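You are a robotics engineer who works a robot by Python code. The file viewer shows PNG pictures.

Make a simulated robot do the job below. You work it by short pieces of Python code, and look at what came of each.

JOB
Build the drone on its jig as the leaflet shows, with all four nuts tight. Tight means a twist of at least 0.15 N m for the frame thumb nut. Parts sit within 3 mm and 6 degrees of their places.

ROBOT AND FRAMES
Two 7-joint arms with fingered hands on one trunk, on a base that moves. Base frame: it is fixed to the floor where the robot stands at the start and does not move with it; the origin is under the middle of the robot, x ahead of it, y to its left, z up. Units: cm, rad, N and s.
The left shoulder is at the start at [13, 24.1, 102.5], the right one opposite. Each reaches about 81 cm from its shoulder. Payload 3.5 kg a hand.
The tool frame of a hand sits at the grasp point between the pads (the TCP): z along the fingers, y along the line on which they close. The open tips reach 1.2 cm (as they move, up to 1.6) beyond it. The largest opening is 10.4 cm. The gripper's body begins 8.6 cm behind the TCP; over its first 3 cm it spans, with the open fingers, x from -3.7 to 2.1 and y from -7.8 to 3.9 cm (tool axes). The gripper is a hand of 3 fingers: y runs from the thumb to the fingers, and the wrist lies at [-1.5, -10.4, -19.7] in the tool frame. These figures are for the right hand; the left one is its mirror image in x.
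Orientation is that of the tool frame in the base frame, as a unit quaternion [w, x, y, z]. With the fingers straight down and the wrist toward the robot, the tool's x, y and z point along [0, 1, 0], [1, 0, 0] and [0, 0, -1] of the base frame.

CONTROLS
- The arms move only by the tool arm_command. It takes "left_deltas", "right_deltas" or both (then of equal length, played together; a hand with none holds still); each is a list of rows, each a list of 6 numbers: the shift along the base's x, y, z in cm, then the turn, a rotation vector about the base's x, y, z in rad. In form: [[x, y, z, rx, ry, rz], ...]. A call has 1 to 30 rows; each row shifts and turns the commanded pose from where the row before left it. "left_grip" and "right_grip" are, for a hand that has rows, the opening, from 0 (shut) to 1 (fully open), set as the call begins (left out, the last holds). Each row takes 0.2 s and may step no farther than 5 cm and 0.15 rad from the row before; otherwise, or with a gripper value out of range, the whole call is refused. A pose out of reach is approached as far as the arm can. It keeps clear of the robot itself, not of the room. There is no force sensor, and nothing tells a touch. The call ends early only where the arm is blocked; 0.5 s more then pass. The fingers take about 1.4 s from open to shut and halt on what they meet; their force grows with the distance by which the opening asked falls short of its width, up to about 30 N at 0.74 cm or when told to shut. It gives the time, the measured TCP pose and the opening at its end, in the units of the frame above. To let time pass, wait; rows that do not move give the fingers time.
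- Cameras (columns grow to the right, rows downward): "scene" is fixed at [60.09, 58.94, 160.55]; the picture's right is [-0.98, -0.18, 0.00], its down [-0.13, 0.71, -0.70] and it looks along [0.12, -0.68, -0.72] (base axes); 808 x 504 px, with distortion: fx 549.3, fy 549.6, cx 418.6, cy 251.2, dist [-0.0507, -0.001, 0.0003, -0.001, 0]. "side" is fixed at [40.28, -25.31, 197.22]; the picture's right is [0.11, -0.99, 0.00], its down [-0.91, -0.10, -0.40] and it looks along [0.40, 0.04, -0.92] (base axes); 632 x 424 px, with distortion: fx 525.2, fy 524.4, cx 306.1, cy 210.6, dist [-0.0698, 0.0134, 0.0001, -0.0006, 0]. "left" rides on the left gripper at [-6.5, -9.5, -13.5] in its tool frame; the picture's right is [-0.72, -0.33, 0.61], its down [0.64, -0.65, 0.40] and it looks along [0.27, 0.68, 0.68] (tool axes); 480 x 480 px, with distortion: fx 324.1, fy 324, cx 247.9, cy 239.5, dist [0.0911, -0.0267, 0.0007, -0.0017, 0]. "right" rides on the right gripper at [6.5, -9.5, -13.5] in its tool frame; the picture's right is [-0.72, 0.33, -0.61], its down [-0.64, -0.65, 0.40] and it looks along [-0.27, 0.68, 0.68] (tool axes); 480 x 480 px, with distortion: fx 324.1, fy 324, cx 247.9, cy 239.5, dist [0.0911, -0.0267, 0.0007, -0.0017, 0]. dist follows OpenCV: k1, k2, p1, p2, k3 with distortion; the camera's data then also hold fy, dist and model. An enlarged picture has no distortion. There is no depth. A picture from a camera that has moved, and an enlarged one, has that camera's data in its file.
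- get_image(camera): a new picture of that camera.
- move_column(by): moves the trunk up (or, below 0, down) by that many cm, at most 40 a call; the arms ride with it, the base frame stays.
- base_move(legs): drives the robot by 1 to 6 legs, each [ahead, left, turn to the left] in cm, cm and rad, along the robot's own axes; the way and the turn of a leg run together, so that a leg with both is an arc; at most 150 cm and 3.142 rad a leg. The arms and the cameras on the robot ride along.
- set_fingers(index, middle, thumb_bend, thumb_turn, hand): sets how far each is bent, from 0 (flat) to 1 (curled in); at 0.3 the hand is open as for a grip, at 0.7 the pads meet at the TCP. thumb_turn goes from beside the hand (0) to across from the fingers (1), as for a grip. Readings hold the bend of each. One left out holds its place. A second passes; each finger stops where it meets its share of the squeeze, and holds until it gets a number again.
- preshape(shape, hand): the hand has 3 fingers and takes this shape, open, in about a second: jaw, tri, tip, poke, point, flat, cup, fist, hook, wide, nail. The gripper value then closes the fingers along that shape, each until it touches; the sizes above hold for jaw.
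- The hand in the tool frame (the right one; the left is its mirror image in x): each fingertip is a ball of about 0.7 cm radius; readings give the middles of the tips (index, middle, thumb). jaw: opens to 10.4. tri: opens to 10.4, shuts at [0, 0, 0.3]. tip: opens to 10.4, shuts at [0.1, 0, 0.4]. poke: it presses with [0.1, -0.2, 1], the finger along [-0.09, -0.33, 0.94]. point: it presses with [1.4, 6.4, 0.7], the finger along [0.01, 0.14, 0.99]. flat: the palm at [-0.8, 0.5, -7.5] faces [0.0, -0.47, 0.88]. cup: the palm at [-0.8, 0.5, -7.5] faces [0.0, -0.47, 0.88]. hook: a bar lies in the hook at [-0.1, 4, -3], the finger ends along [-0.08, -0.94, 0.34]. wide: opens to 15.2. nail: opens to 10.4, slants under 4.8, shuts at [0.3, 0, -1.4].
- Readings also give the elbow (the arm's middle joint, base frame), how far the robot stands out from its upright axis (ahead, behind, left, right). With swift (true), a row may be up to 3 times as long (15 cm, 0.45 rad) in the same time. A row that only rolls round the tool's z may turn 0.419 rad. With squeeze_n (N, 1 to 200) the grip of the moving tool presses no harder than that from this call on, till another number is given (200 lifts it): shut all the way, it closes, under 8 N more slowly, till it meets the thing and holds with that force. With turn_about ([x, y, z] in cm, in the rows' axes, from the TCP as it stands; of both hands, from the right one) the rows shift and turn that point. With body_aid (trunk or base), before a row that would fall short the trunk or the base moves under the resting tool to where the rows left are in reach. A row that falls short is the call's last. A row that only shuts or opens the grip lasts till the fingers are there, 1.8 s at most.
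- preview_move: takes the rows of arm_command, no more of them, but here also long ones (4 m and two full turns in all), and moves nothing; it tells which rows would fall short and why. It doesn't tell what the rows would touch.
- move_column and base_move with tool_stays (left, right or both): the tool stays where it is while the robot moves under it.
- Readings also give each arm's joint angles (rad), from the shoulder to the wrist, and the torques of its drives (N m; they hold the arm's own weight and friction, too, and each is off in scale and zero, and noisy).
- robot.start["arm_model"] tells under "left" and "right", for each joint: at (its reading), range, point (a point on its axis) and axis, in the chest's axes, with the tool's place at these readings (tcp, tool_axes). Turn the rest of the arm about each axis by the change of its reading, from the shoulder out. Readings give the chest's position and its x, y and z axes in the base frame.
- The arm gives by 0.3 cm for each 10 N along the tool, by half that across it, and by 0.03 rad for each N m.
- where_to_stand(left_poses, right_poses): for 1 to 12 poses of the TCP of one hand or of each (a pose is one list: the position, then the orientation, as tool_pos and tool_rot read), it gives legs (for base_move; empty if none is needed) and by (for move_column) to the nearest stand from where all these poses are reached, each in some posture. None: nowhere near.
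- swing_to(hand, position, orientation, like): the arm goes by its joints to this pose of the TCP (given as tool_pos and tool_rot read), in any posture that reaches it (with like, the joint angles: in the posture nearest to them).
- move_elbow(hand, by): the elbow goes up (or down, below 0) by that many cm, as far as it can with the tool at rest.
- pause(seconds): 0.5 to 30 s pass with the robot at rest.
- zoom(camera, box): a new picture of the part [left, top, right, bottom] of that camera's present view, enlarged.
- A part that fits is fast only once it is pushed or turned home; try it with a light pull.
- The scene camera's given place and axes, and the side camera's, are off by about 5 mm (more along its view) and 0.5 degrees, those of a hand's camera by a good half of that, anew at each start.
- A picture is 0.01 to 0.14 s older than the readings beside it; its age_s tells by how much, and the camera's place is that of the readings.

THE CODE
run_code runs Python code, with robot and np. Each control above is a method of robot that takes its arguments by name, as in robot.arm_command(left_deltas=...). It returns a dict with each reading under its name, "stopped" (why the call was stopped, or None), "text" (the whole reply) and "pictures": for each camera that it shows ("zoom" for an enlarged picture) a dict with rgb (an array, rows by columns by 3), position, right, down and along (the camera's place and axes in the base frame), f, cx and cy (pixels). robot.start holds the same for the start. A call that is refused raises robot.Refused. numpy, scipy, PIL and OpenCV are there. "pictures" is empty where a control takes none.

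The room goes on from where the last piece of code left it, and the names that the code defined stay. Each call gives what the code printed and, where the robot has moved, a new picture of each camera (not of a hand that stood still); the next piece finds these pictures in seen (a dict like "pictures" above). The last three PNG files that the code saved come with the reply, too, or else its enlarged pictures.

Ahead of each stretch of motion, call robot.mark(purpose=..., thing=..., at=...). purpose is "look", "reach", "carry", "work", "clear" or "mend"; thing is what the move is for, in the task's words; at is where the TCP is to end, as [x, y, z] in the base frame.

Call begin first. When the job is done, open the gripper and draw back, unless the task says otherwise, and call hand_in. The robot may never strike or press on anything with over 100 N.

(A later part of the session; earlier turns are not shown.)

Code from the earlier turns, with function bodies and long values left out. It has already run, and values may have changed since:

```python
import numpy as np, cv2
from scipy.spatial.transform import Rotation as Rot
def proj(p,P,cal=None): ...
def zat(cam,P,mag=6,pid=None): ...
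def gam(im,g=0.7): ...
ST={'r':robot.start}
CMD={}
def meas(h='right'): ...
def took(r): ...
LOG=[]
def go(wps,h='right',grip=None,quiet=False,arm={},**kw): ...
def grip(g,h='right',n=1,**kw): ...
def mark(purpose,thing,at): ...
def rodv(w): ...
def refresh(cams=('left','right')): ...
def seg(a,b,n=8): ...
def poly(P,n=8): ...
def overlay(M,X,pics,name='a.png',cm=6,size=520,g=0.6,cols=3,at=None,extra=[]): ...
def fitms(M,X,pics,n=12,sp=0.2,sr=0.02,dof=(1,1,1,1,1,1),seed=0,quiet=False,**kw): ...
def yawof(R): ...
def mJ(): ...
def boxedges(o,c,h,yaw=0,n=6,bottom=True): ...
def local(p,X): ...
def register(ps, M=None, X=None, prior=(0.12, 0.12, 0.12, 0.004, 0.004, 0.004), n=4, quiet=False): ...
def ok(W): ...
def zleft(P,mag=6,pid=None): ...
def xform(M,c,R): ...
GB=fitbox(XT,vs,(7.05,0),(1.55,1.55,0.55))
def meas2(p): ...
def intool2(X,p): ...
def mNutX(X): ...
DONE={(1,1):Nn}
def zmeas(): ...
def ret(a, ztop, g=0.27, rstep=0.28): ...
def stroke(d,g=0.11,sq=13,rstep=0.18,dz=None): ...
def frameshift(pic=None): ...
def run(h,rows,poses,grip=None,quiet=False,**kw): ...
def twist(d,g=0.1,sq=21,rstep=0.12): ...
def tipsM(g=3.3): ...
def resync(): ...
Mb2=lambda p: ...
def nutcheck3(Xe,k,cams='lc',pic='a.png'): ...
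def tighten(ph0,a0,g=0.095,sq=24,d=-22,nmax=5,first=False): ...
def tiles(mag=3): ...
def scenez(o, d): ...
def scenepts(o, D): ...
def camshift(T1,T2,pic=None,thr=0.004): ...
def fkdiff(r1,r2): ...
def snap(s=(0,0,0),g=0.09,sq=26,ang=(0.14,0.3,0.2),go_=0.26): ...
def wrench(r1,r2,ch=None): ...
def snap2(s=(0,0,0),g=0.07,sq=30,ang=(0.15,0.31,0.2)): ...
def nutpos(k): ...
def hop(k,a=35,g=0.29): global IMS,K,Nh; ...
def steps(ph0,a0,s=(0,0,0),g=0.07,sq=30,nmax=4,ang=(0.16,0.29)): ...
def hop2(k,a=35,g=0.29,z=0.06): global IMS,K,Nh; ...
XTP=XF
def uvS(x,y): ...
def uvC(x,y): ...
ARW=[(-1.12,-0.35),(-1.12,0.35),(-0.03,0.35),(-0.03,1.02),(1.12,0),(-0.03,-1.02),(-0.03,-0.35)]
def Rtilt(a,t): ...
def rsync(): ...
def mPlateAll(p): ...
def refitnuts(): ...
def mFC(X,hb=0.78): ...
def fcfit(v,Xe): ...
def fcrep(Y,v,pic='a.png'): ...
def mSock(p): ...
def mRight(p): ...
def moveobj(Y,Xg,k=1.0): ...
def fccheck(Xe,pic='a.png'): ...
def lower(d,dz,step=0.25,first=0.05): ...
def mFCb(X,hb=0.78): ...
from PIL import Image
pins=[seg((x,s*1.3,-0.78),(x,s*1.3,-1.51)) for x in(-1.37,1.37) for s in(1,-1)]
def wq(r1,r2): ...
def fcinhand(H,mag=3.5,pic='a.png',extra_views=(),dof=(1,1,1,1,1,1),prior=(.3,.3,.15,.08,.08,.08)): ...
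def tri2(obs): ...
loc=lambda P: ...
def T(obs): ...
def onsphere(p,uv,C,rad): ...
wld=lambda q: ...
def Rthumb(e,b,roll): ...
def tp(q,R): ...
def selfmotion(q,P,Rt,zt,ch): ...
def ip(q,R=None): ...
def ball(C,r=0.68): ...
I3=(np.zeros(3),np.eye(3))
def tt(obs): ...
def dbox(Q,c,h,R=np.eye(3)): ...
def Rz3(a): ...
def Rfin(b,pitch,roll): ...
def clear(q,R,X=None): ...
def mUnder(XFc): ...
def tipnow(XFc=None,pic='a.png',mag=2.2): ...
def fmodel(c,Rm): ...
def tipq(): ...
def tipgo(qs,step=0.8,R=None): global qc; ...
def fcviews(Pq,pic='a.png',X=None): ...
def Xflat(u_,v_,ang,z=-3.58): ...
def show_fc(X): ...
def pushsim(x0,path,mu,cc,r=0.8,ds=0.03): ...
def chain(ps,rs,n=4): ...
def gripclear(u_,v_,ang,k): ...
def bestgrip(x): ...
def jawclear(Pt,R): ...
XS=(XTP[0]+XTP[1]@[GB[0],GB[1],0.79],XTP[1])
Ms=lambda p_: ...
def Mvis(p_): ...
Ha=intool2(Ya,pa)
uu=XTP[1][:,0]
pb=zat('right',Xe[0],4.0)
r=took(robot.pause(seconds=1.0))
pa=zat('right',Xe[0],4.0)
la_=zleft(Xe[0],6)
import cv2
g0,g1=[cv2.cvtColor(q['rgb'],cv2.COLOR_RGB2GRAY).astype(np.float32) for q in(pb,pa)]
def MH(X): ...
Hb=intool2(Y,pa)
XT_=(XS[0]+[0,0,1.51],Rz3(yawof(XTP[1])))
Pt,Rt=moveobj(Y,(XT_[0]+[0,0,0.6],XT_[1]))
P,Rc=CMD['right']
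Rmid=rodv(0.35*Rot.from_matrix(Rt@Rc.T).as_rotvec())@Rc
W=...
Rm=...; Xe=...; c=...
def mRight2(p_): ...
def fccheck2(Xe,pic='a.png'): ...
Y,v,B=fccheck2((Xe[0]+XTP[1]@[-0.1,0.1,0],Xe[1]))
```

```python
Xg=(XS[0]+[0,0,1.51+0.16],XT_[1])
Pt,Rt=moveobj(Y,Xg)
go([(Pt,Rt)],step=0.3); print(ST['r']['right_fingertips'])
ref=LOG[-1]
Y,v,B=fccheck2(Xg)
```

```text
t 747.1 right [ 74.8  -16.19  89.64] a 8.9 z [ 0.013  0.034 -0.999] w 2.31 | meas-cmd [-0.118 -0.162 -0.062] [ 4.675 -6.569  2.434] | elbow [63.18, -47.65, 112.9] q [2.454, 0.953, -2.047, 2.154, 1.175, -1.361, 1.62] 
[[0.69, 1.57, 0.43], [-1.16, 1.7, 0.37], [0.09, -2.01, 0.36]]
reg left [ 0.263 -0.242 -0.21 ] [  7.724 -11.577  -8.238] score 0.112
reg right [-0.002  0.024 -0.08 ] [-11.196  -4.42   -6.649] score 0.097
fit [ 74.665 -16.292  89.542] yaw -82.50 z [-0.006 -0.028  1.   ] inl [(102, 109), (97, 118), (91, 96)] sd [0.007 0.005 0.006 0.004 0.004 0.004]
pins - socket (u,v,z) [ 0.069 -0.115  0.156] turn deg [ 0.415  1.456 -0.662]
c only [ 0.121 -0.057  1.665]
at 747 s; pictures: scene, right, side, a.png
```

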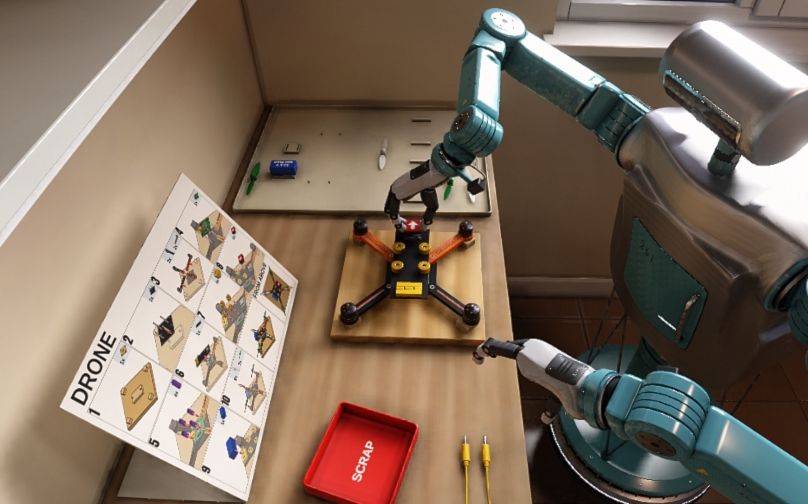

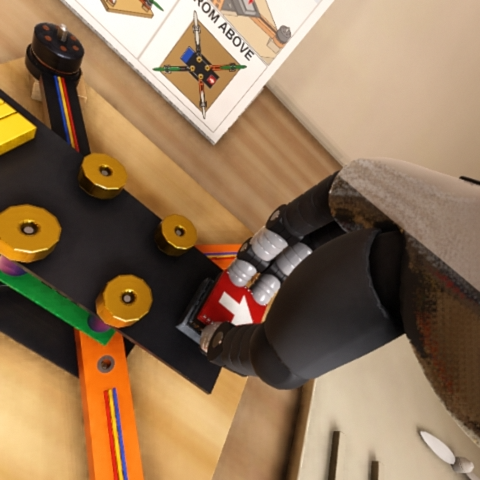

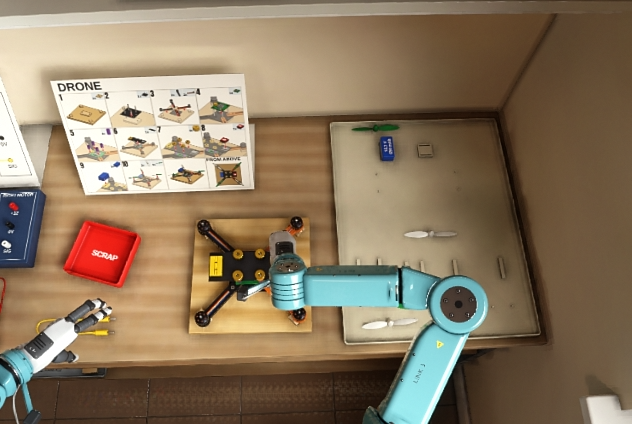

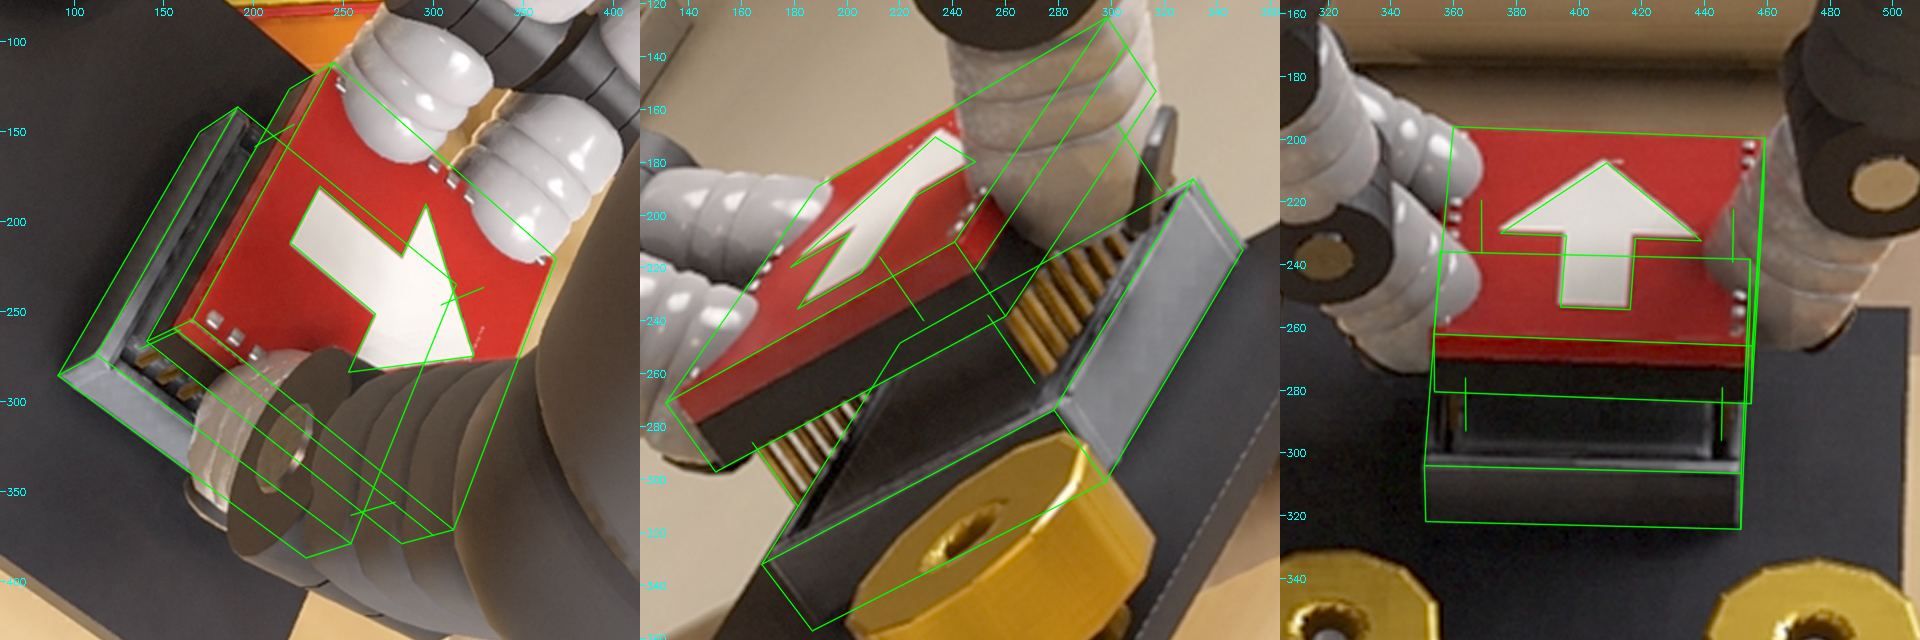

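```python
def big(p,P,cm,size=950,g=0.45):
    uv=np.array(proj(p,P)).ravel(); s=p['f']/np.linalg.norm(np.array(p['position'])-P)*cm
    M=np.array([[size/(2*s),0,size/2-uv[0]*size/(2*s)],[0,size/(2*s),size/2-uv[1]*size/(2*s)]])
    return cv2.warpAffine(gam(p['rgb'],g),M,(size,size),flags=cv2.INTER_CUBIC)
Image.fromarray(np.hstack([big(v['c'],XS[0]+XS[1]@[-1,0,0.4],2.1),big(v['l'],XS[0]+[0,0,0.4],2.4)])).save('a.png')
Image.fromarray(big(v['r'],XS[0]+XS[1]@[-1.2,-1.0,0.3],1.3,g=0.5)).save('b.png')
```

```text
at 747 s; pictures: a.png, b.png
```

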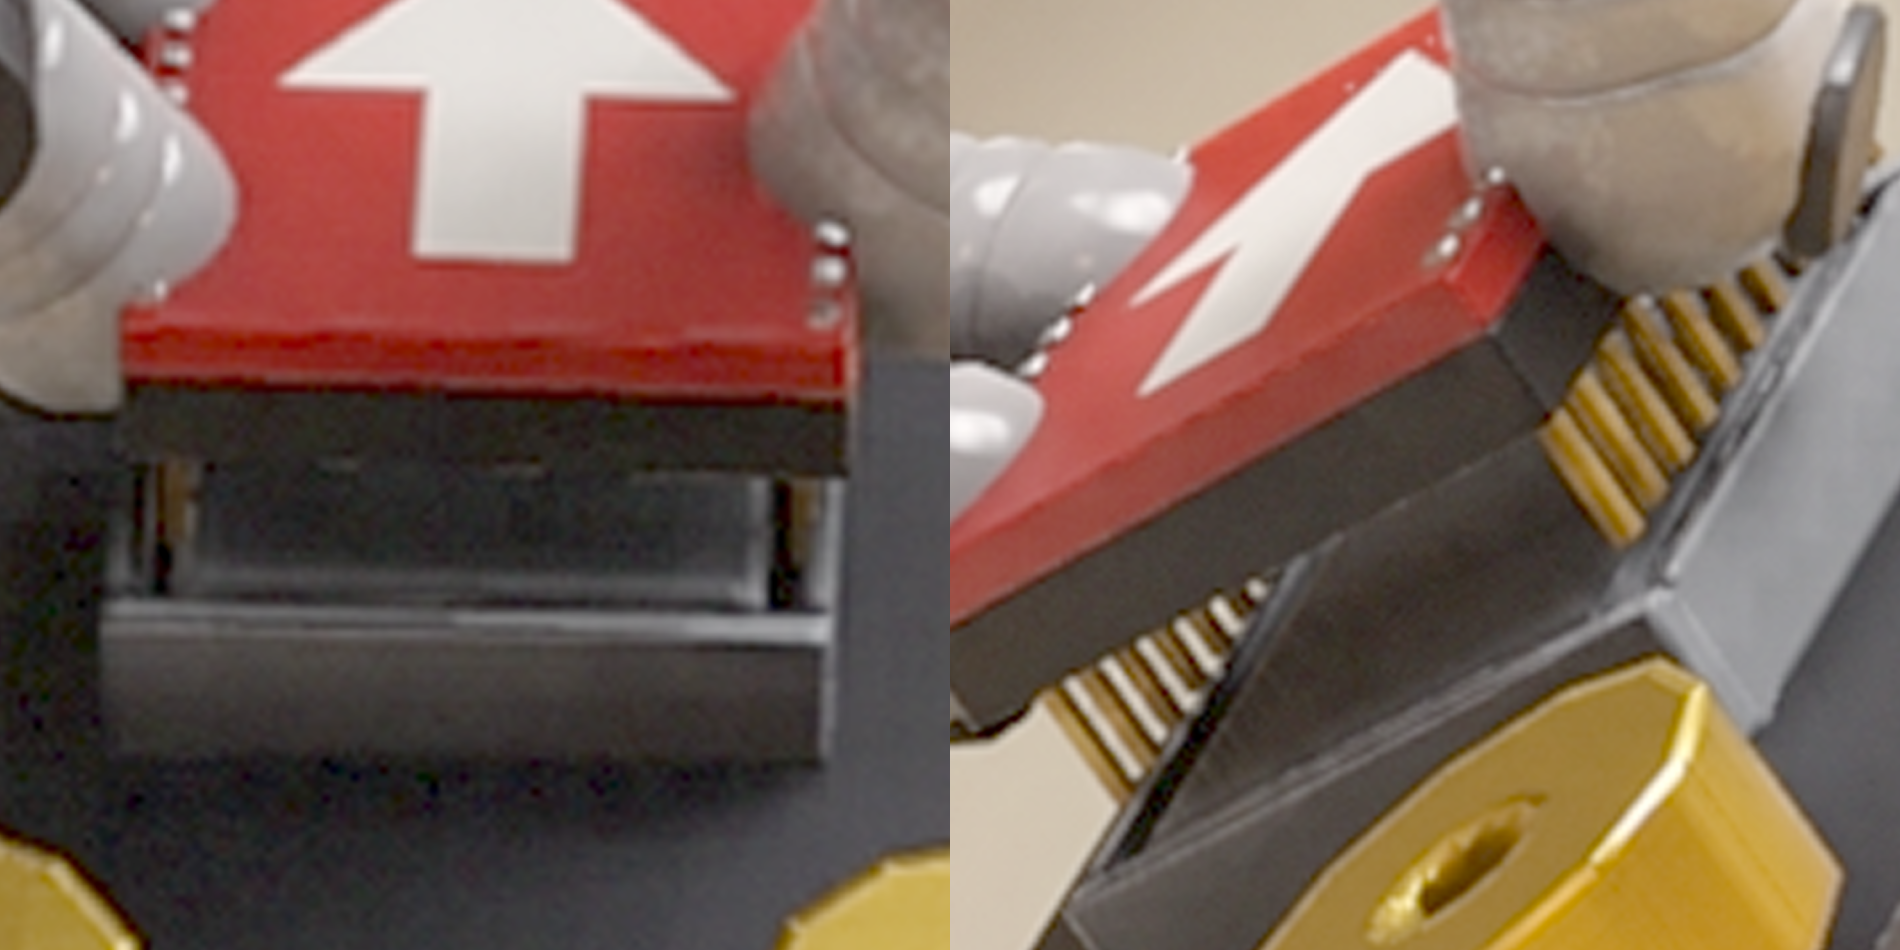

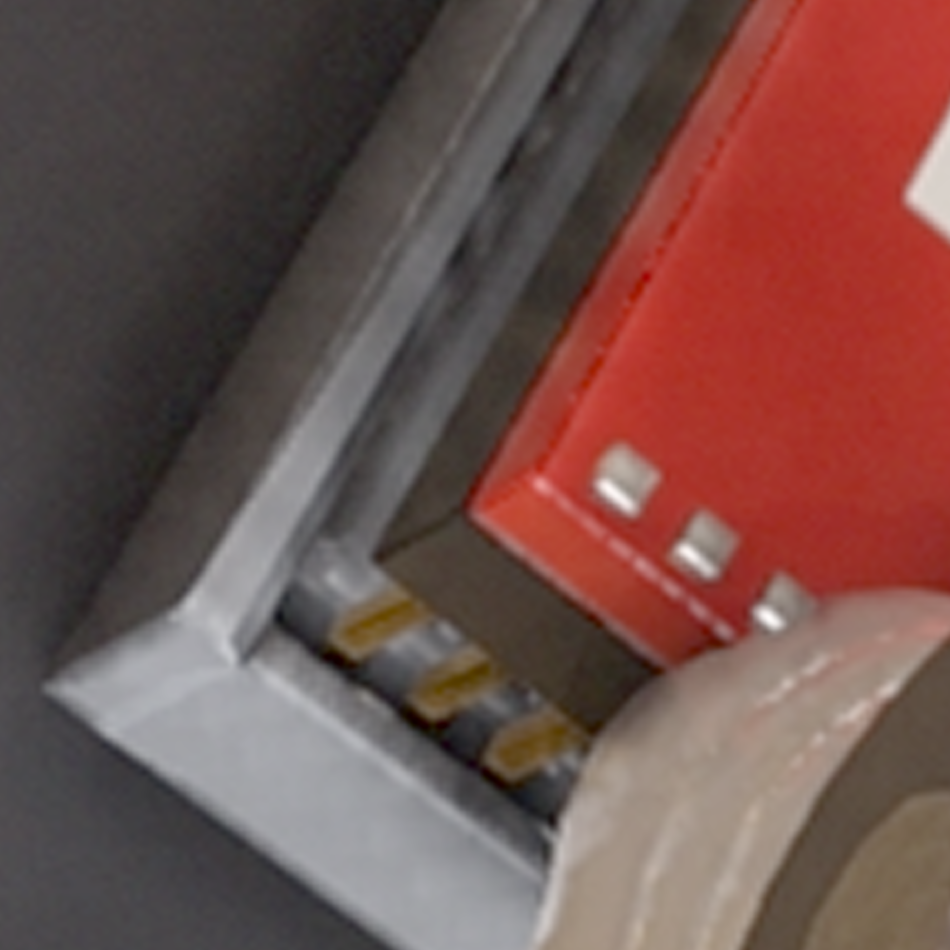

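```python
P,Rc=CMD['right']; d=XS[1]@[-0.07,0.06,0]; D=rodv(XS[1]@np.radians([-0.2,-0.7,0.4]))
piv=Y[0]-[0,0,1.51]; c,Rm=meas2(v['r']); P1=P+d+(D-np.eye(3))@(c-piv)
go([(P1-[0,0,0.03],D@Rc),(P1-[0,0,0.36],D@Rc)],step=0.12,blend=0.02)
print(wq(LOG[-1],ref),ST['r']['right_fingertips'])
Y,v,B=fccheck2((XS[0]+[0,0,1.51-0.18],XT_[1]),pic=None)
Image.fromarray(np.hstack([big(v['c'],XS[0]+XS[1]@[-1,0,0.4],2.1),big(v['l'],XS[0]+[0,0,0.4],2.4)])).save('a.png')
```

```text
t 748.5 right [ 74.79 -15.9   89.45] a 9.2 z [ 0.015  0.021 -1.   ] w 2.21 | meas-cmd [-0.179  0.029  0.11 ] [  4.718 -10.72    1.108] | elbow [63.27, -47.32, 113.07] q [2.443, 0.942, -2.049, 2.145, 1.168, -1.361, 1.613] 
t 748.5 force on hand (tool) [ 0.3 -0.3 -2.4] Tz 0.02 +- 0.08 res [ 0.4  0.3 -0.6  0.7 -0.4  0.1  0.1] dtau [-0.76  0.27 -1.09  0.31  0.13 -0.08  0.  ] tips [[0.56, 1.55, 0.3], [-1.16, 1.7, 0.37], [0.09, -2.01, 0.36]] [[0.56, 1.55, 0.3], [-1.16, 1.7, 0.37], [0.09, -2.01, 0.36]]
reg left [ 0.32  -0.306 -0.243] [  6.1    -9.738 -10.784] score 0.109
reg right [ 0.103  0.073 -0.167] [ -9.352 -11.595  -5.89 ] score 0.096
fit [ 74.774 -16.149  89.347] yaw -81.76 z [-0.009 -0.002  1.   ] inl [(97, 103), (102, 121), (92, 96)] sd [0.007 0.006 0.006 0.004 0.005 0.004]
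pins - socket (u,v,z) [-0.018  0.011 -0.04 ] turn deg [ 0.369 -0.035  0.089]
c only [-0.004  0.061  1.47 ]
at 749 s; pictures: scene, side, a.png
```

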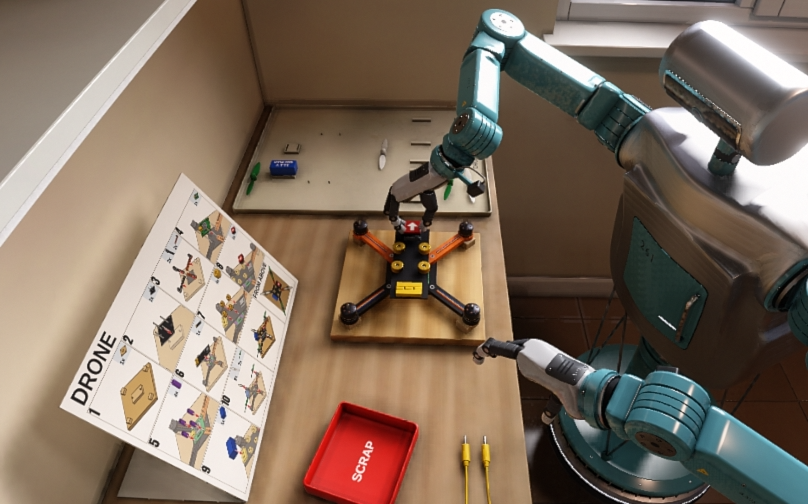

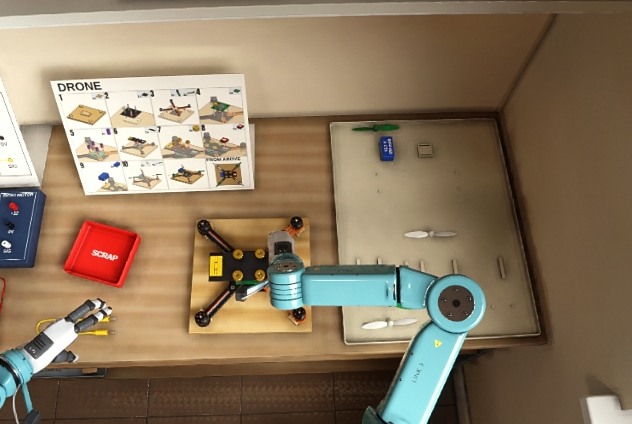

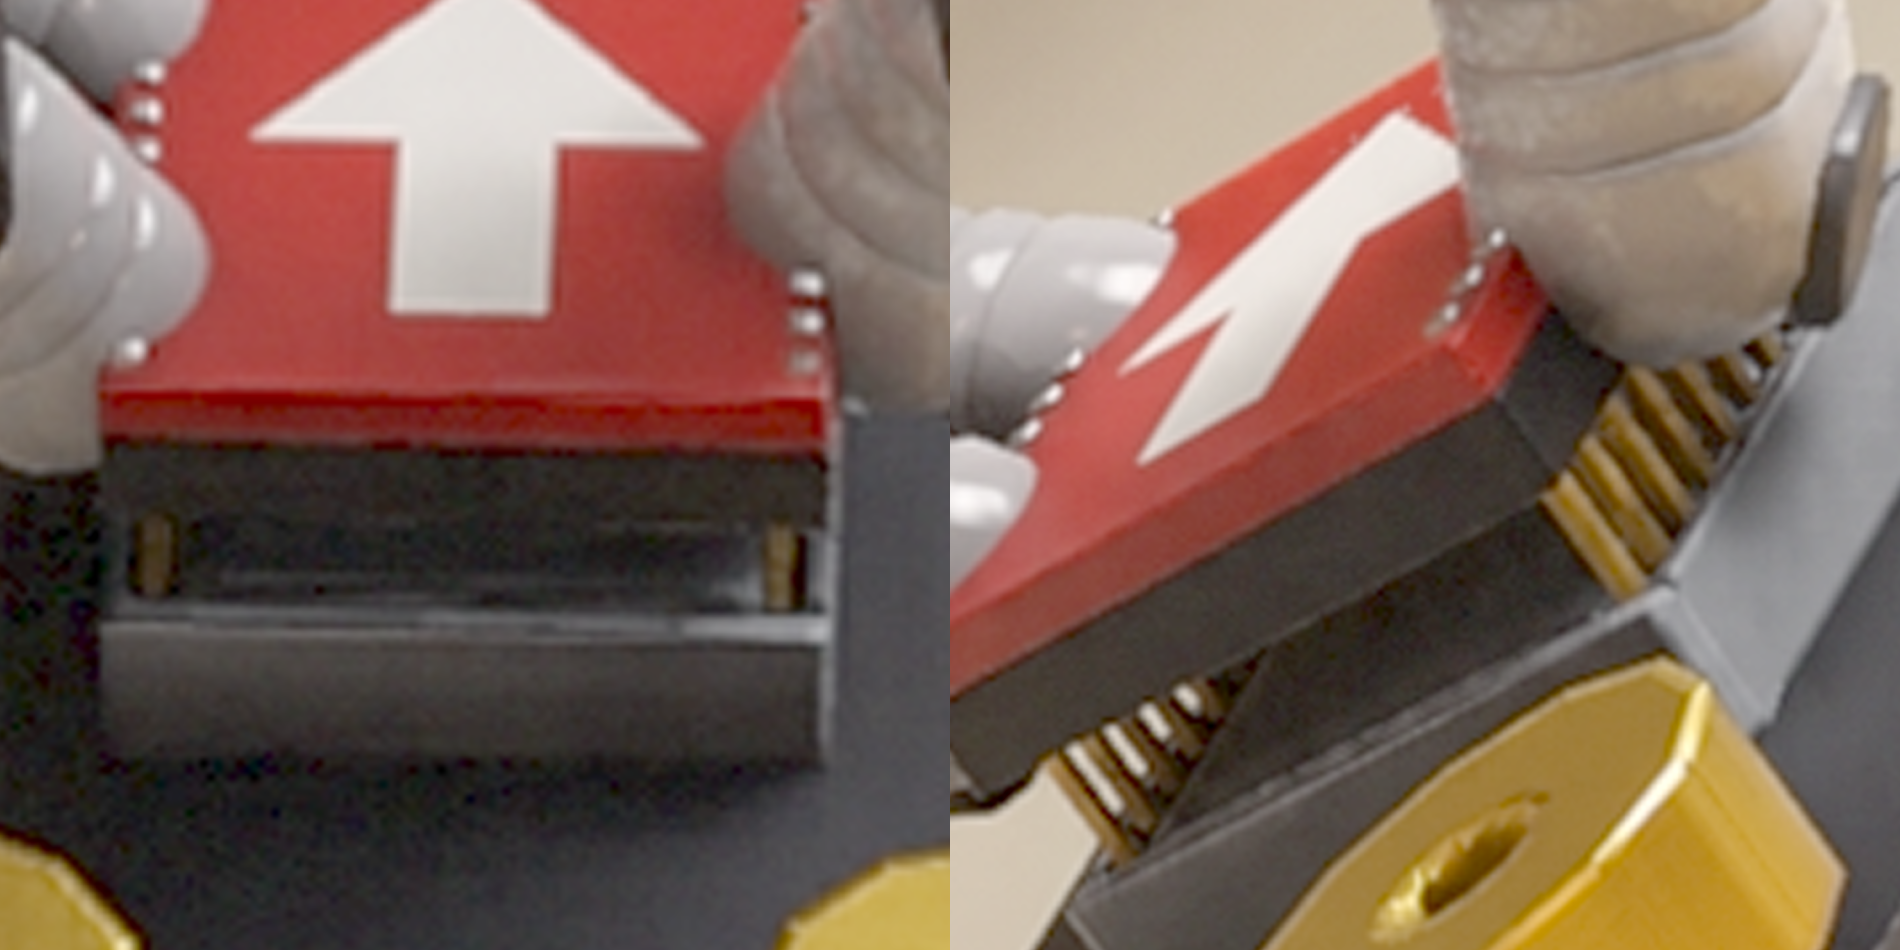

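```python
mark('clear','red flight controller',CMD['right'][0]+[0,0,1.6])
grip(0.42)
Y,v,B=fccheck2(Y,pic=None)
Image.fromarray(np.hstack([big(v['c'],XS[0]+XS[1]@[-1,0,0.6],2.6),big(v['l'],XS[0]+[0,0,0.6],2.8)])).save('a.png')
```

```text
t 749.9 right [ 74.83 -15.89  89.36] a 9.2 z [ 0.015  0.021 -1.   ] w 4.34 | meas-cmd [-0.139  0.039  0.02 ] [  4.718 -10.72    1.108] | elbow [63.27, -47.32, 113.07] q [2.443, 0.942, -2.049, 2.147, 1.168, -1.36, 1.614] 
  tips [[0.61, 2.89, 0.44], [-1.13, 2.91, 0.44], [0.02, -2.98, 0.29]] [0.54, 0.53, 0.55, 1.0]
reg left [ 0.4   -0.369 -0.282] [  4.818  -9.787 -15.235] score 0.111
reg right [ 0.138  0.094 -0.064] [ -3.081 -16.152  -4.099] score 0.094
fit [ 74.838 -16.437  89.395] yaw -81.87 z [-0.006 -0.001  1.   ] inl [(54, 60), (93, 99), (54, 62)] sd [0.007 0.007 0.008 0.006 0.006 0.005]
pins - socket (u,v,z) [0.277 0.029 0.009] turn deg [ 0.192 -0.04  -0.02 ]
c only [0.271 0.024 1.519]
at 750 s; pictures: scene, right, side, a.png
```

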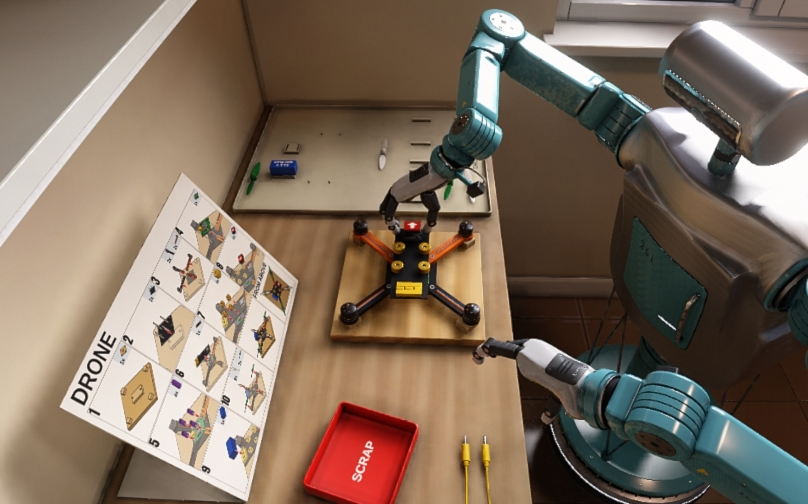

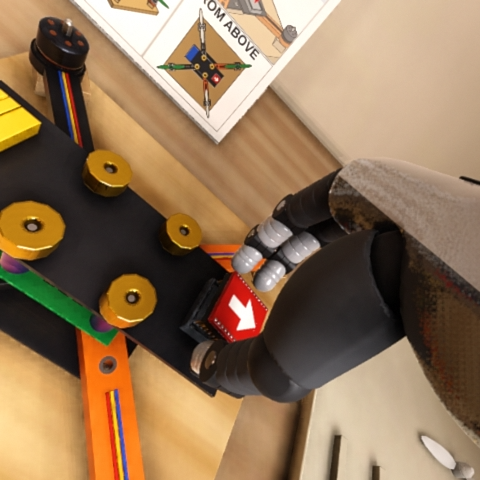

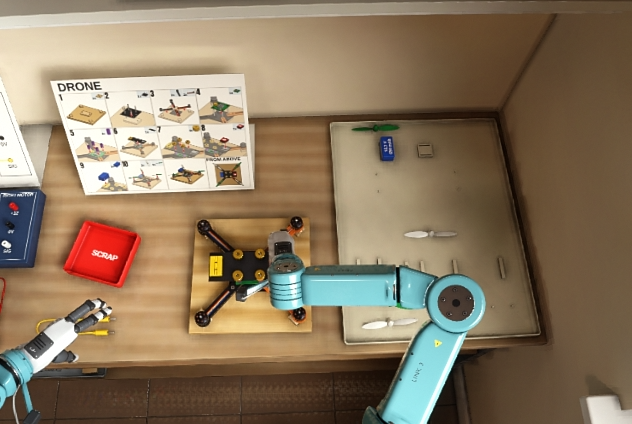

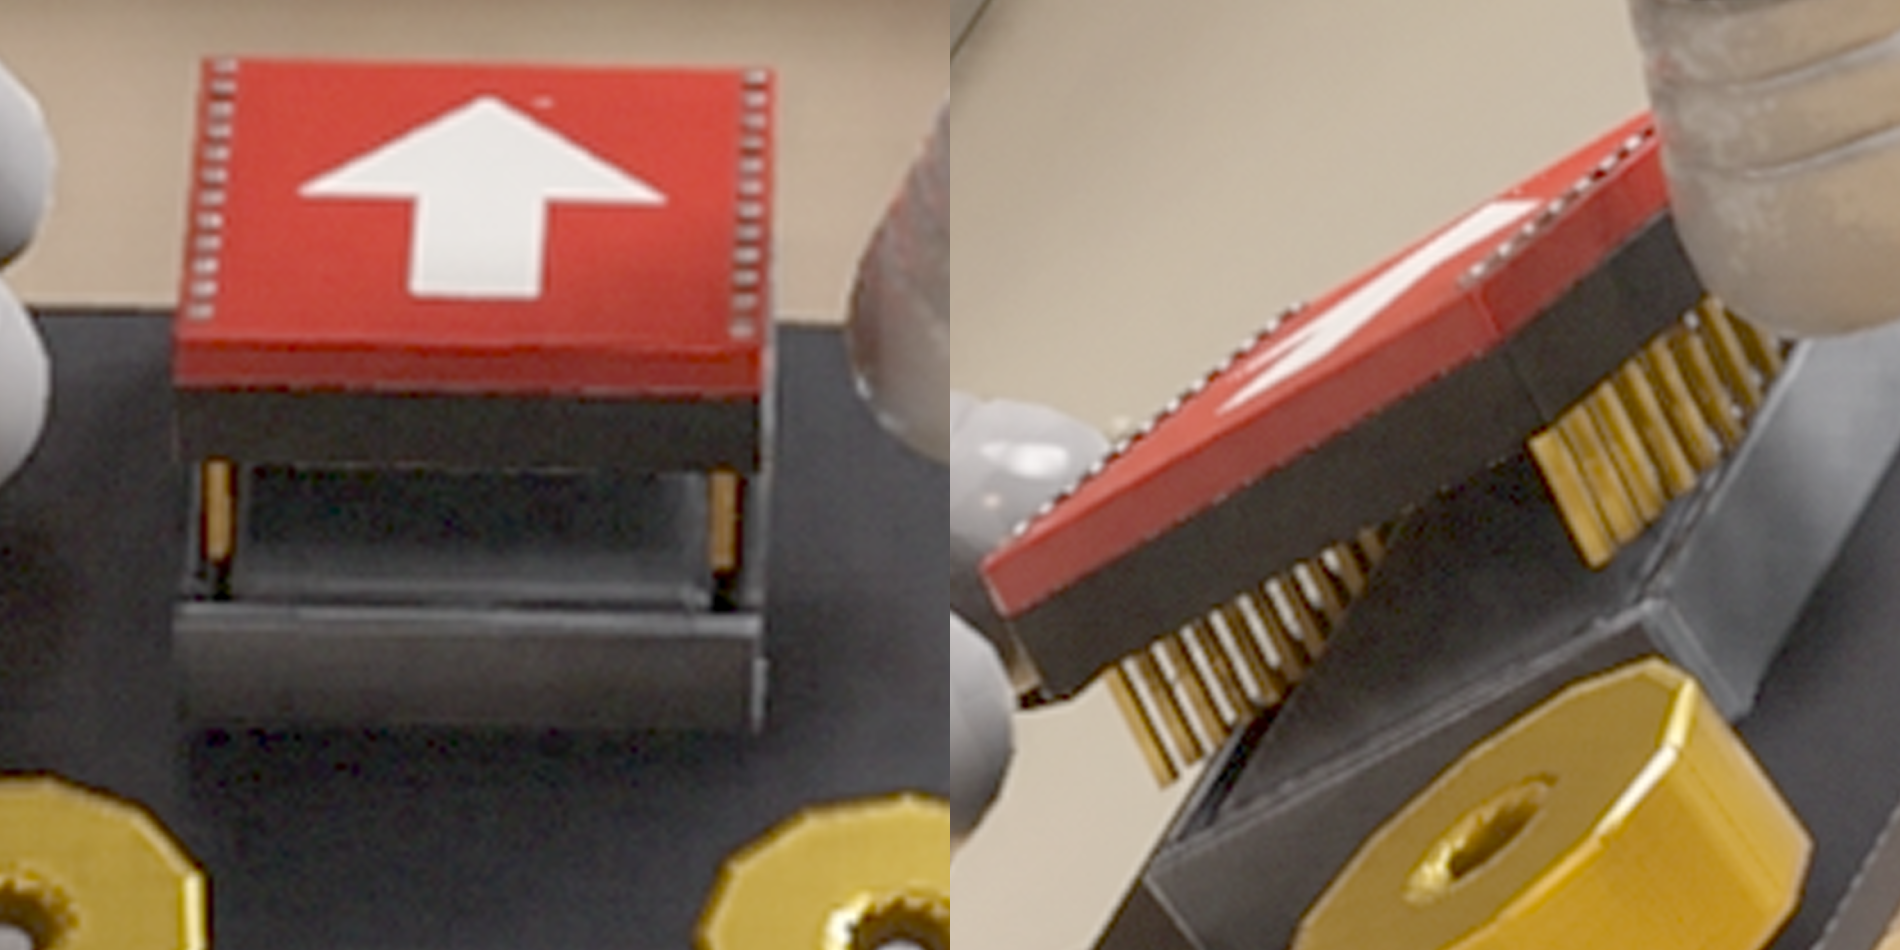

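```python
def fcfull(Xe,pic='a.png',sr=0.1,n=60):
    refresh(); C=Xe[0]-[0,0,1]; v={'r':zat('right',C,3.0),'l':zleft(C,6),'c':zat('scene',C,6)}
    lb=zleft(XTP[0]+[0,0,0.5],4); register([v['l'],lb],mPlateAll,XTP,prior=(.1,.1,.1,.002,.002,.002),n=8,quiet=True)
    rb=zat('right',wld((3,0,0.5)),1.3); register([v['r'],rb],mRight2,XTP,prior=(.2,.2,.2,.004,.004,.004),n=24,quiet=True)
    Y=fitms(mFCb(Xe),Xe,[v[c] for c in 'lcr'],n=n,sp=0.15,sr=sr,rng=(0.2,0.1,0.05,0.04),prior=(.5,.5,.5,.3,.3,.3))
    B,w=fcrep(Y,v,pic); return Y,v,B
X0=(XS[0]+XS[1]@[0.5,0,1.5],XS[1]@Rot.from_euler('y',13,degrees=True).as_matrix())
Y,v,B=fcfull(X0)
Image.fromarray(np.hstack([big(v['c'],XS[0]+XS[1]@[-1,0,0.6],2.6),big(v['l'],XS[0]+[0,0,0.6],2.8)])).save('b.png')
```

```text
fit [ 74.824 -16.489  89.278] yaw -80.65 z [ 0.02  -0.24   0.971] inl [(103, 118), (118, 132), (74, 103)] sd [0.006 0.006 0.006 0.003 0.004 0.004]
pins - socket (u,v,z) [-0.035  0.02  -0.064] turn deg [ 0.786 13.827  1.04 ]
at 750 s; pictures: a.png, b.png
```

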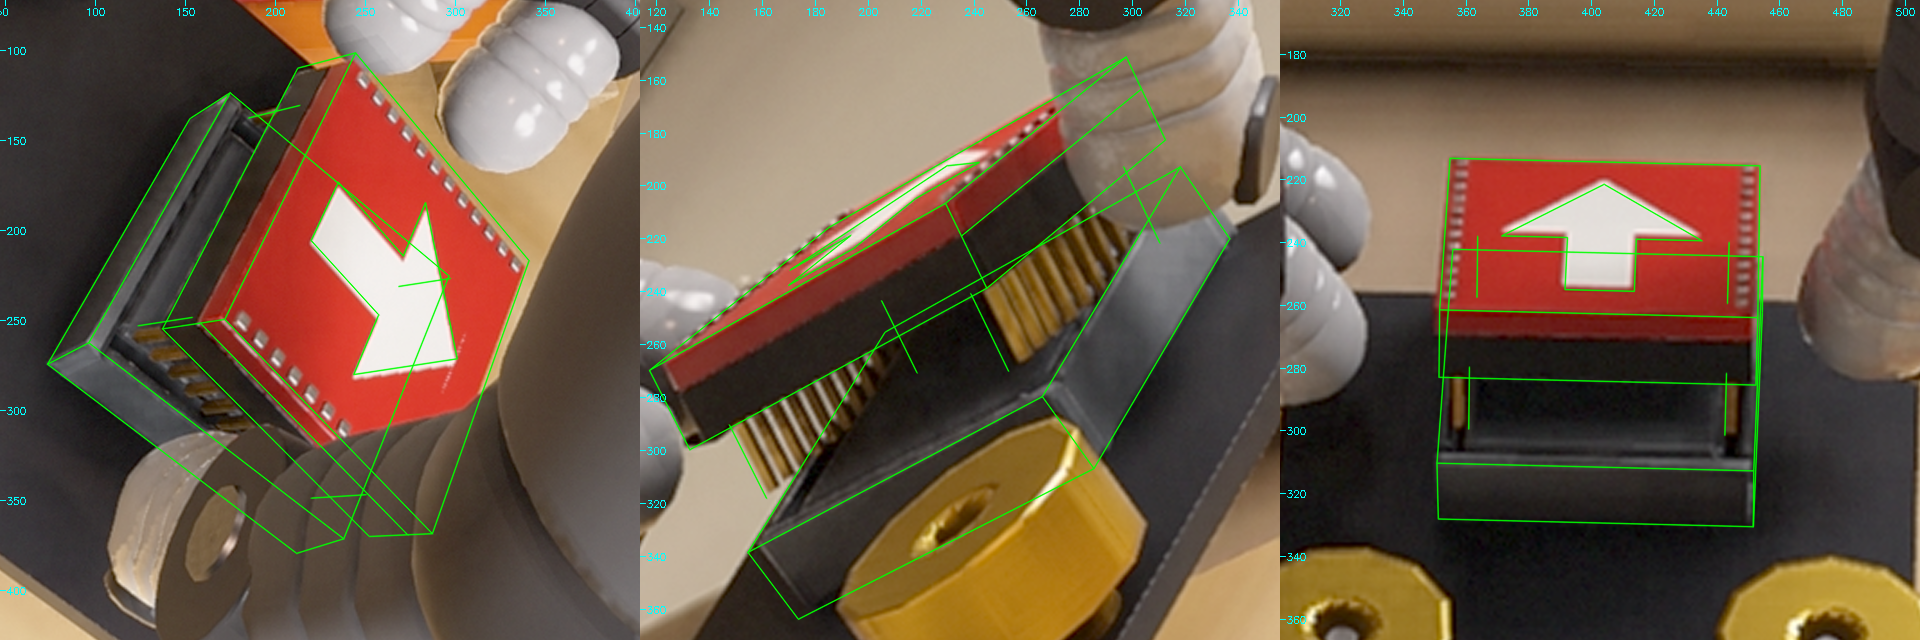

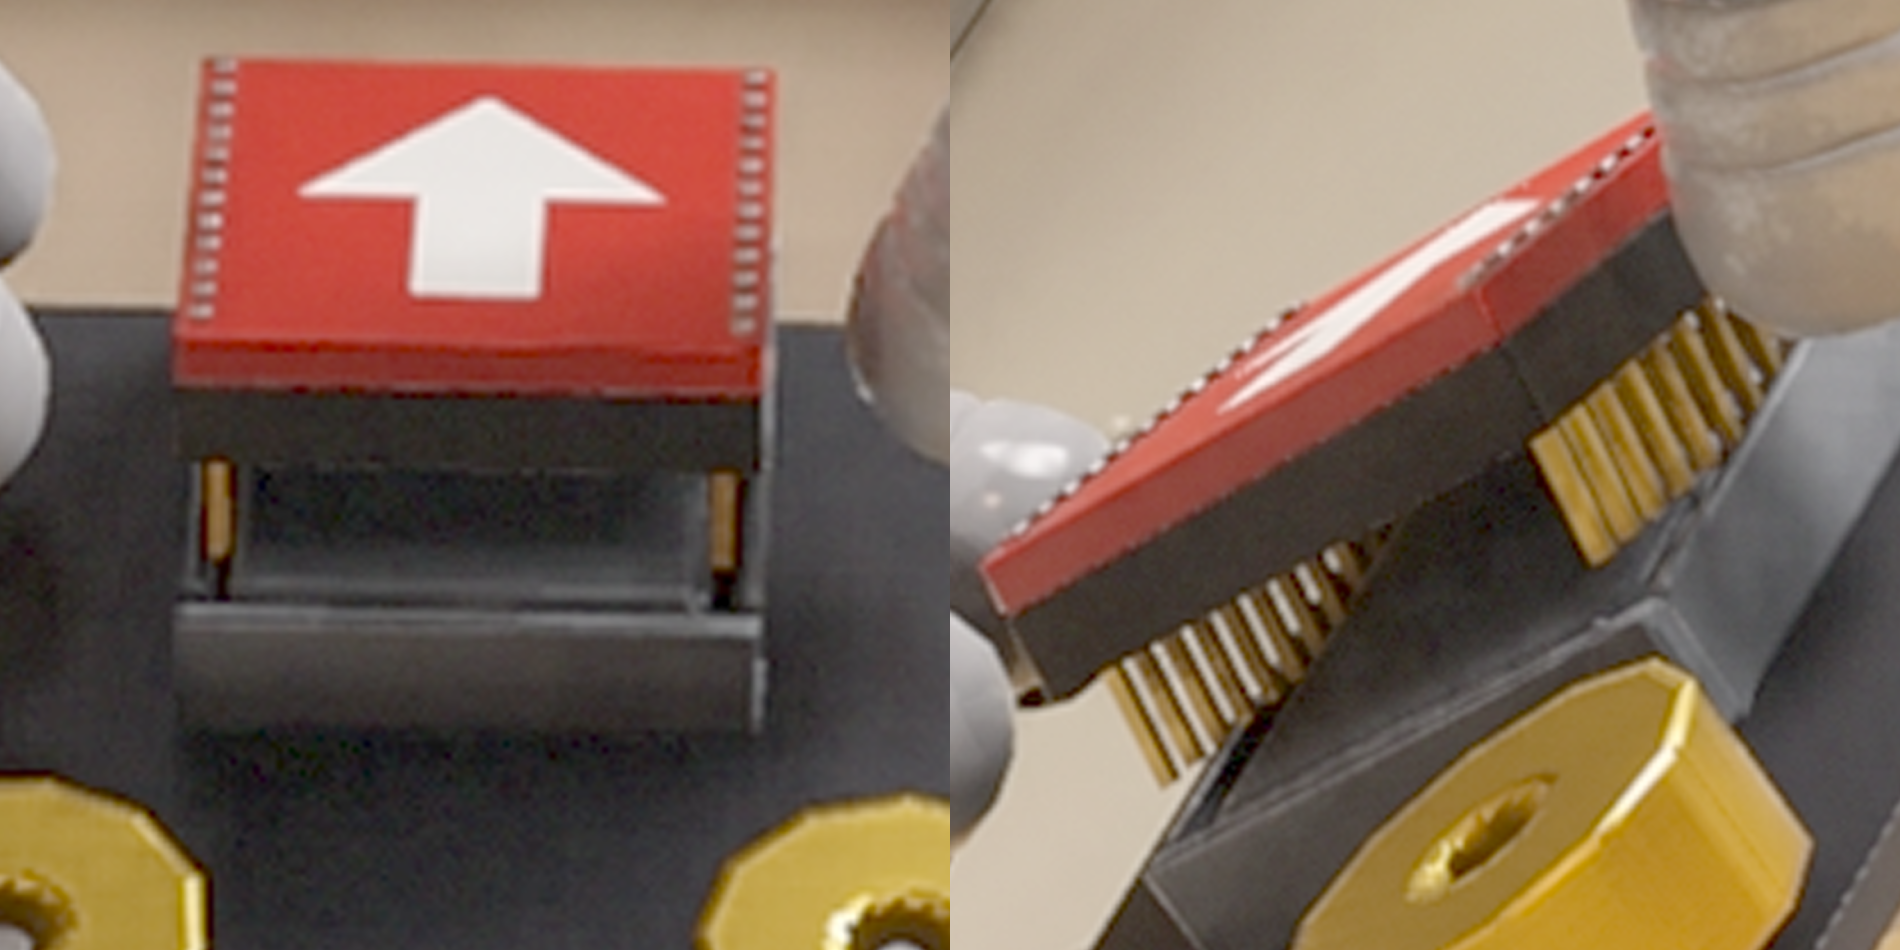

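```python
YT=Y; PIV=YT[0]-1.51*YT[1][:,2]
aP=yawof(XTP[1])+90
RP=Rtilt(aP,-13.8); print(RP[:,2],YT[1][:,2])
P,Rc=CMD['right']; c,Rm=meas2(v['r']); print(c-P)
# true hand position as seen against the socket
HT=np.array([-0.25,0.0,1.15])
Ph=YT[0]+0.45*YT[1][:,2]-RP@HT; err=np.array([-0.02,0.0,-0.05])
mark('work','red flight controller',Ph-[0,0,1.2])
go([(P+[0,0,1.2],Rc),(np.r_[0.5*(P[:2]+Ph[:2]),91.5],Rtilt(aP,-5))],step=1.0,quiet=True)
go([(Ph-err+0.3*YT[1][:,2],RP),(Ph-err,RP)],grip=0.0,step=0.3,rstep=0.04,arm=dict(squeeze_n=12))
print(ST['r']['right_fingertips'],ST['r']['right_bend'])
Y,v,B=fcfull(YT,sr=0.02,n=20,pic=None)
c,Rm=meas2(v['r']); tips=[c+Rm@np.array(t) for t in ST['r']['right_fingertips']]; print([(Y[1].T@(t-Y[0])).round(2) for t in tips])
overlay(mFCb(Y),Y,list(v.values()),name='a.png',cm=3.3,size=640,extra=[(ball(t),I3) for t in tips])
```

```text
[-0.034  0.236 -0.971] [ 0.02  -0.24   0.971]
[-0.068 -0.12  -0.179]
t 753.3 right [ 74.7  -16.6   91.04] a 8.0 z [-0.028  0.237 -0.971] w 0.0 | meas-cmd [-0.158  0.028  0.099] [ 1.2   -5.349 -3.096] | elbow [61.67, -51.76, 110.41] q [2.44, 1.129, -1.99, 2.203, 1.173, -1.239, 1.621] 
[[0.61, 0.64, 0.38], [-1.14, 0.33, 0.45], [0.02, -0.65, 0.3]] [0.7, 0.71, 0.7, 1.0]
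fit [ 74.822 -16.498  89.281] yaw -81.40 z [ 0.02  -0.236  0.972] inl [(119, 127), (94, 101), (84, 110)] sd [0.007 0.005 0.005 0.003 0.004 0.004]
pins - socket (u,v,z) [-0.021  0.016 -0.063] turn deg [ 0.681 13.589  0.327]
[array([-0.9 ,  0.66,  1.19]), array([0.85, 0.33, 1.12]), array([-0.32, -0.64,  1.28])]
at 753 s; pictures: scene, right, side, a.png
```

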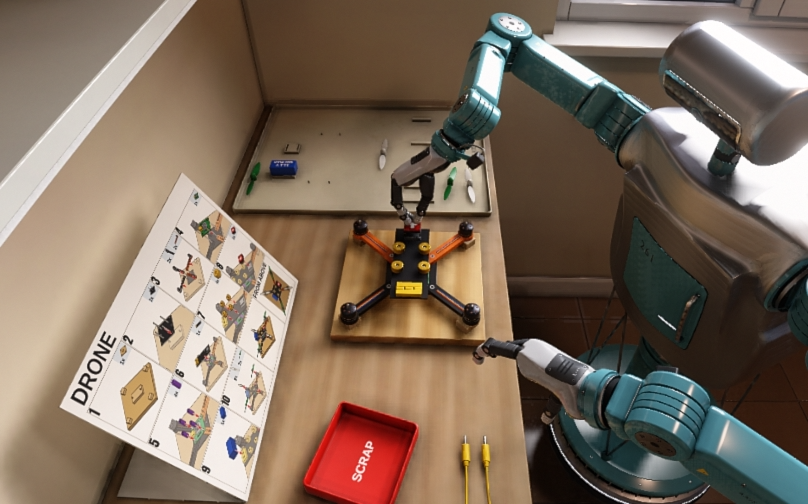

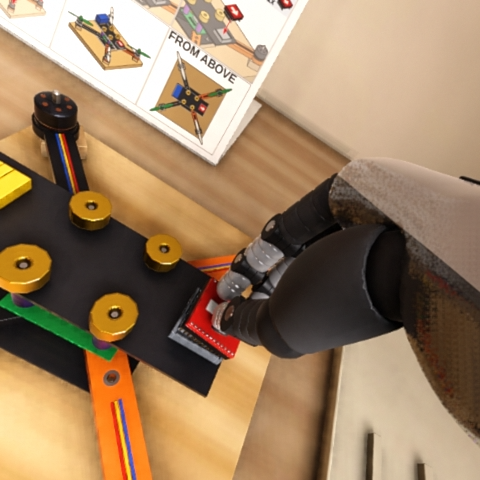

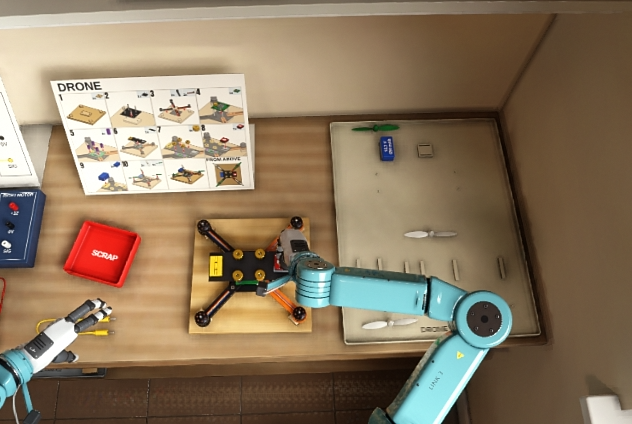

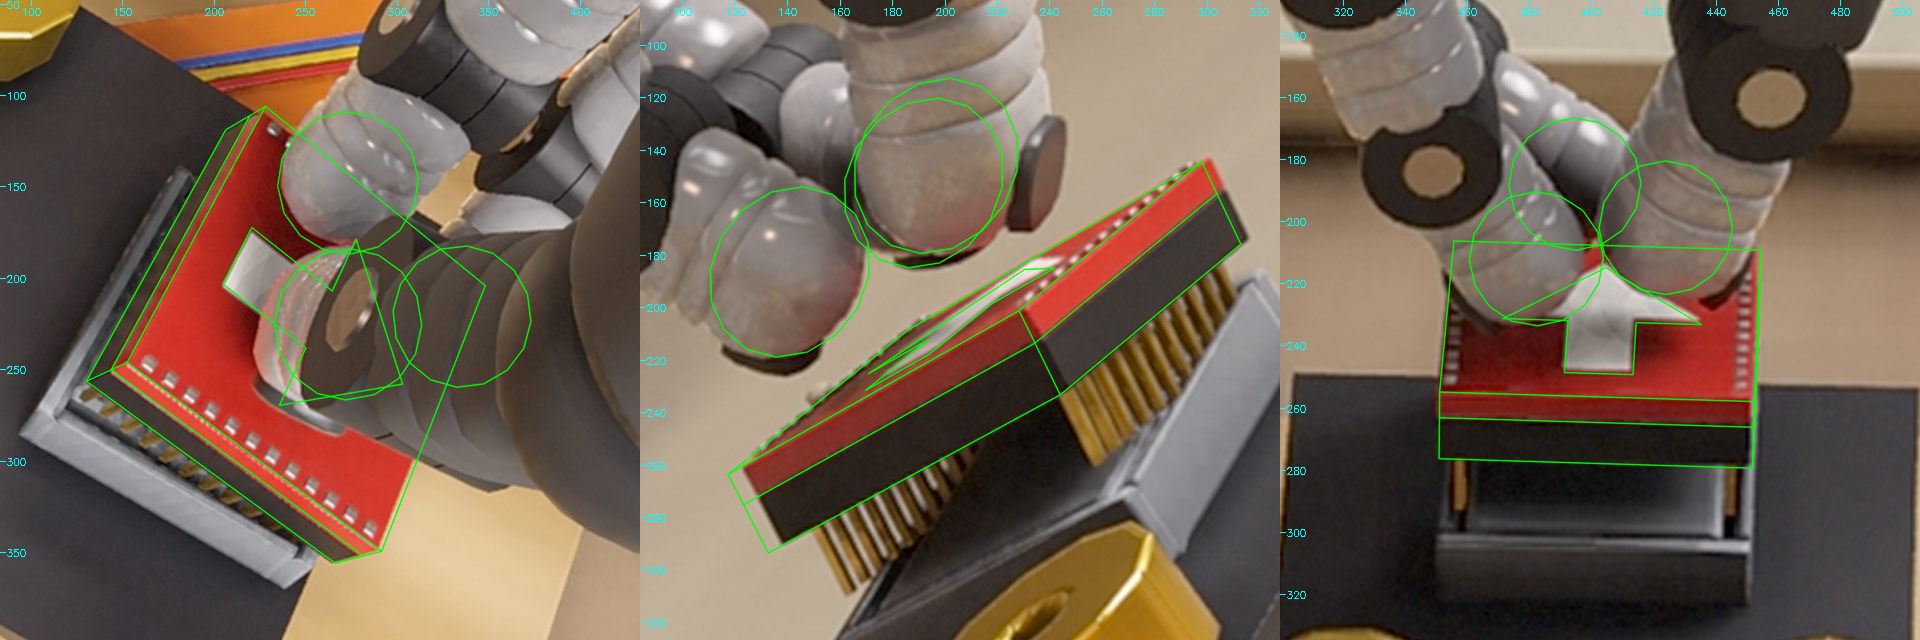

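```python
ref=LOG[-1]; P,Rc=CMD['right']; n_=Y[1][:,2]; PIV=Y[0]-1.51*n_
go([(P-0.44*n_,Rc)],step=0.2,quiet=True)
print(wq(LOG[-1],ref))
c,Rm=meas2(v['r']); c1=c-0.44*n_; P1=CMD['right'][0]
w=Rot.from_matrix(XT_[1]@Y[1].T).as_rotvec(); w[2]=0; print(np.degrees(w))
rows=[]; poses=[(P1,Rc)]
for f in (0.15,0.35,0.6,0.85,1.0):
    D=rodv(f*w); poses.append((P1+(D-np.eye(3))@(c1-PIV)-[0,0,0.03*f],D@Rc))
for a_,b_ in zip(poses[:-1],poses[1:]): rows.append(list(b_[0]-a_[0])+list(Rot.from_matrix(b_[1]@a_[1].T).as_rotvec()))
run('right',rows,poses)
print(wq(LOG[-1],ref))
Y,v,B=fcfull((PIV+[0,0,1.51],XT_[1]),sr=0.05,n=30,pic='a.png')
Image.fromarray(np.hstack([big(v['c'],XS[0]+XS[1]@[-1,0,0.9],2.6),big(v['l'],XS[0]+[0,0,0.9],2.8)])).save('b.png')
```

```text
t 754.4 force on hand (tool) [-0.   0.  -0.2] Tz 0.03 +- 0.09 res [-0.2  1.2 -0.1  0.7 -0.5  0.2  0.1] dtau [-0.15  0.59 -0.1   0.23 -0.04  0.04  0.04] tips [[0.53, 0.6, 0.46], [-1.14, 0.21, 0.33], [0.0, -0.22, 0.14]]
[-13.646  -1.105   0.   ]
t 755.7 right [ 74.65 -15.82  90.64] a 8.0 z [-0.003  0.005 -1.   ] w 0.0 | meas-cmd [-0.148  0.073  0.151] [  5.145 -11.494  -1.705] | elbow [63.2, -46.9, 113.59] q [2.499, 0.916, -2.046, 2.117, 1.253, -1.393, 1.595] 
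t 755.7 force on hand (tool) [ 1.4 -0.4  1.3] Tz 0.08 +- 0.08 res [ 1.5  0.2 -1.4 -0.6  0.5  0.5 -0.1] dtau [ 1.27  0.59 -0.47 -0.61 -0.09 -0.26  0.04] tips [[0.53, 0.6, 0.46], [-1.14, 0.21, 0.33], [0.0, -0.22, 0.14]]
fit [ 74.791 -16.332  89.255] yaw -81.02 z [ 0.019 -0.14   0.99 ] inl [(119, 127), (93, 111), (99, 110)] sd [0.006 0.006 0.005 0.003 0.004 0.004]
pins - socket (u,v,z) [-0.045 -0.011 -0.117] turn deg [-0.074  8.024  0.807]
at 756 s; pictures: scene, right, side, a.png, b.png
```

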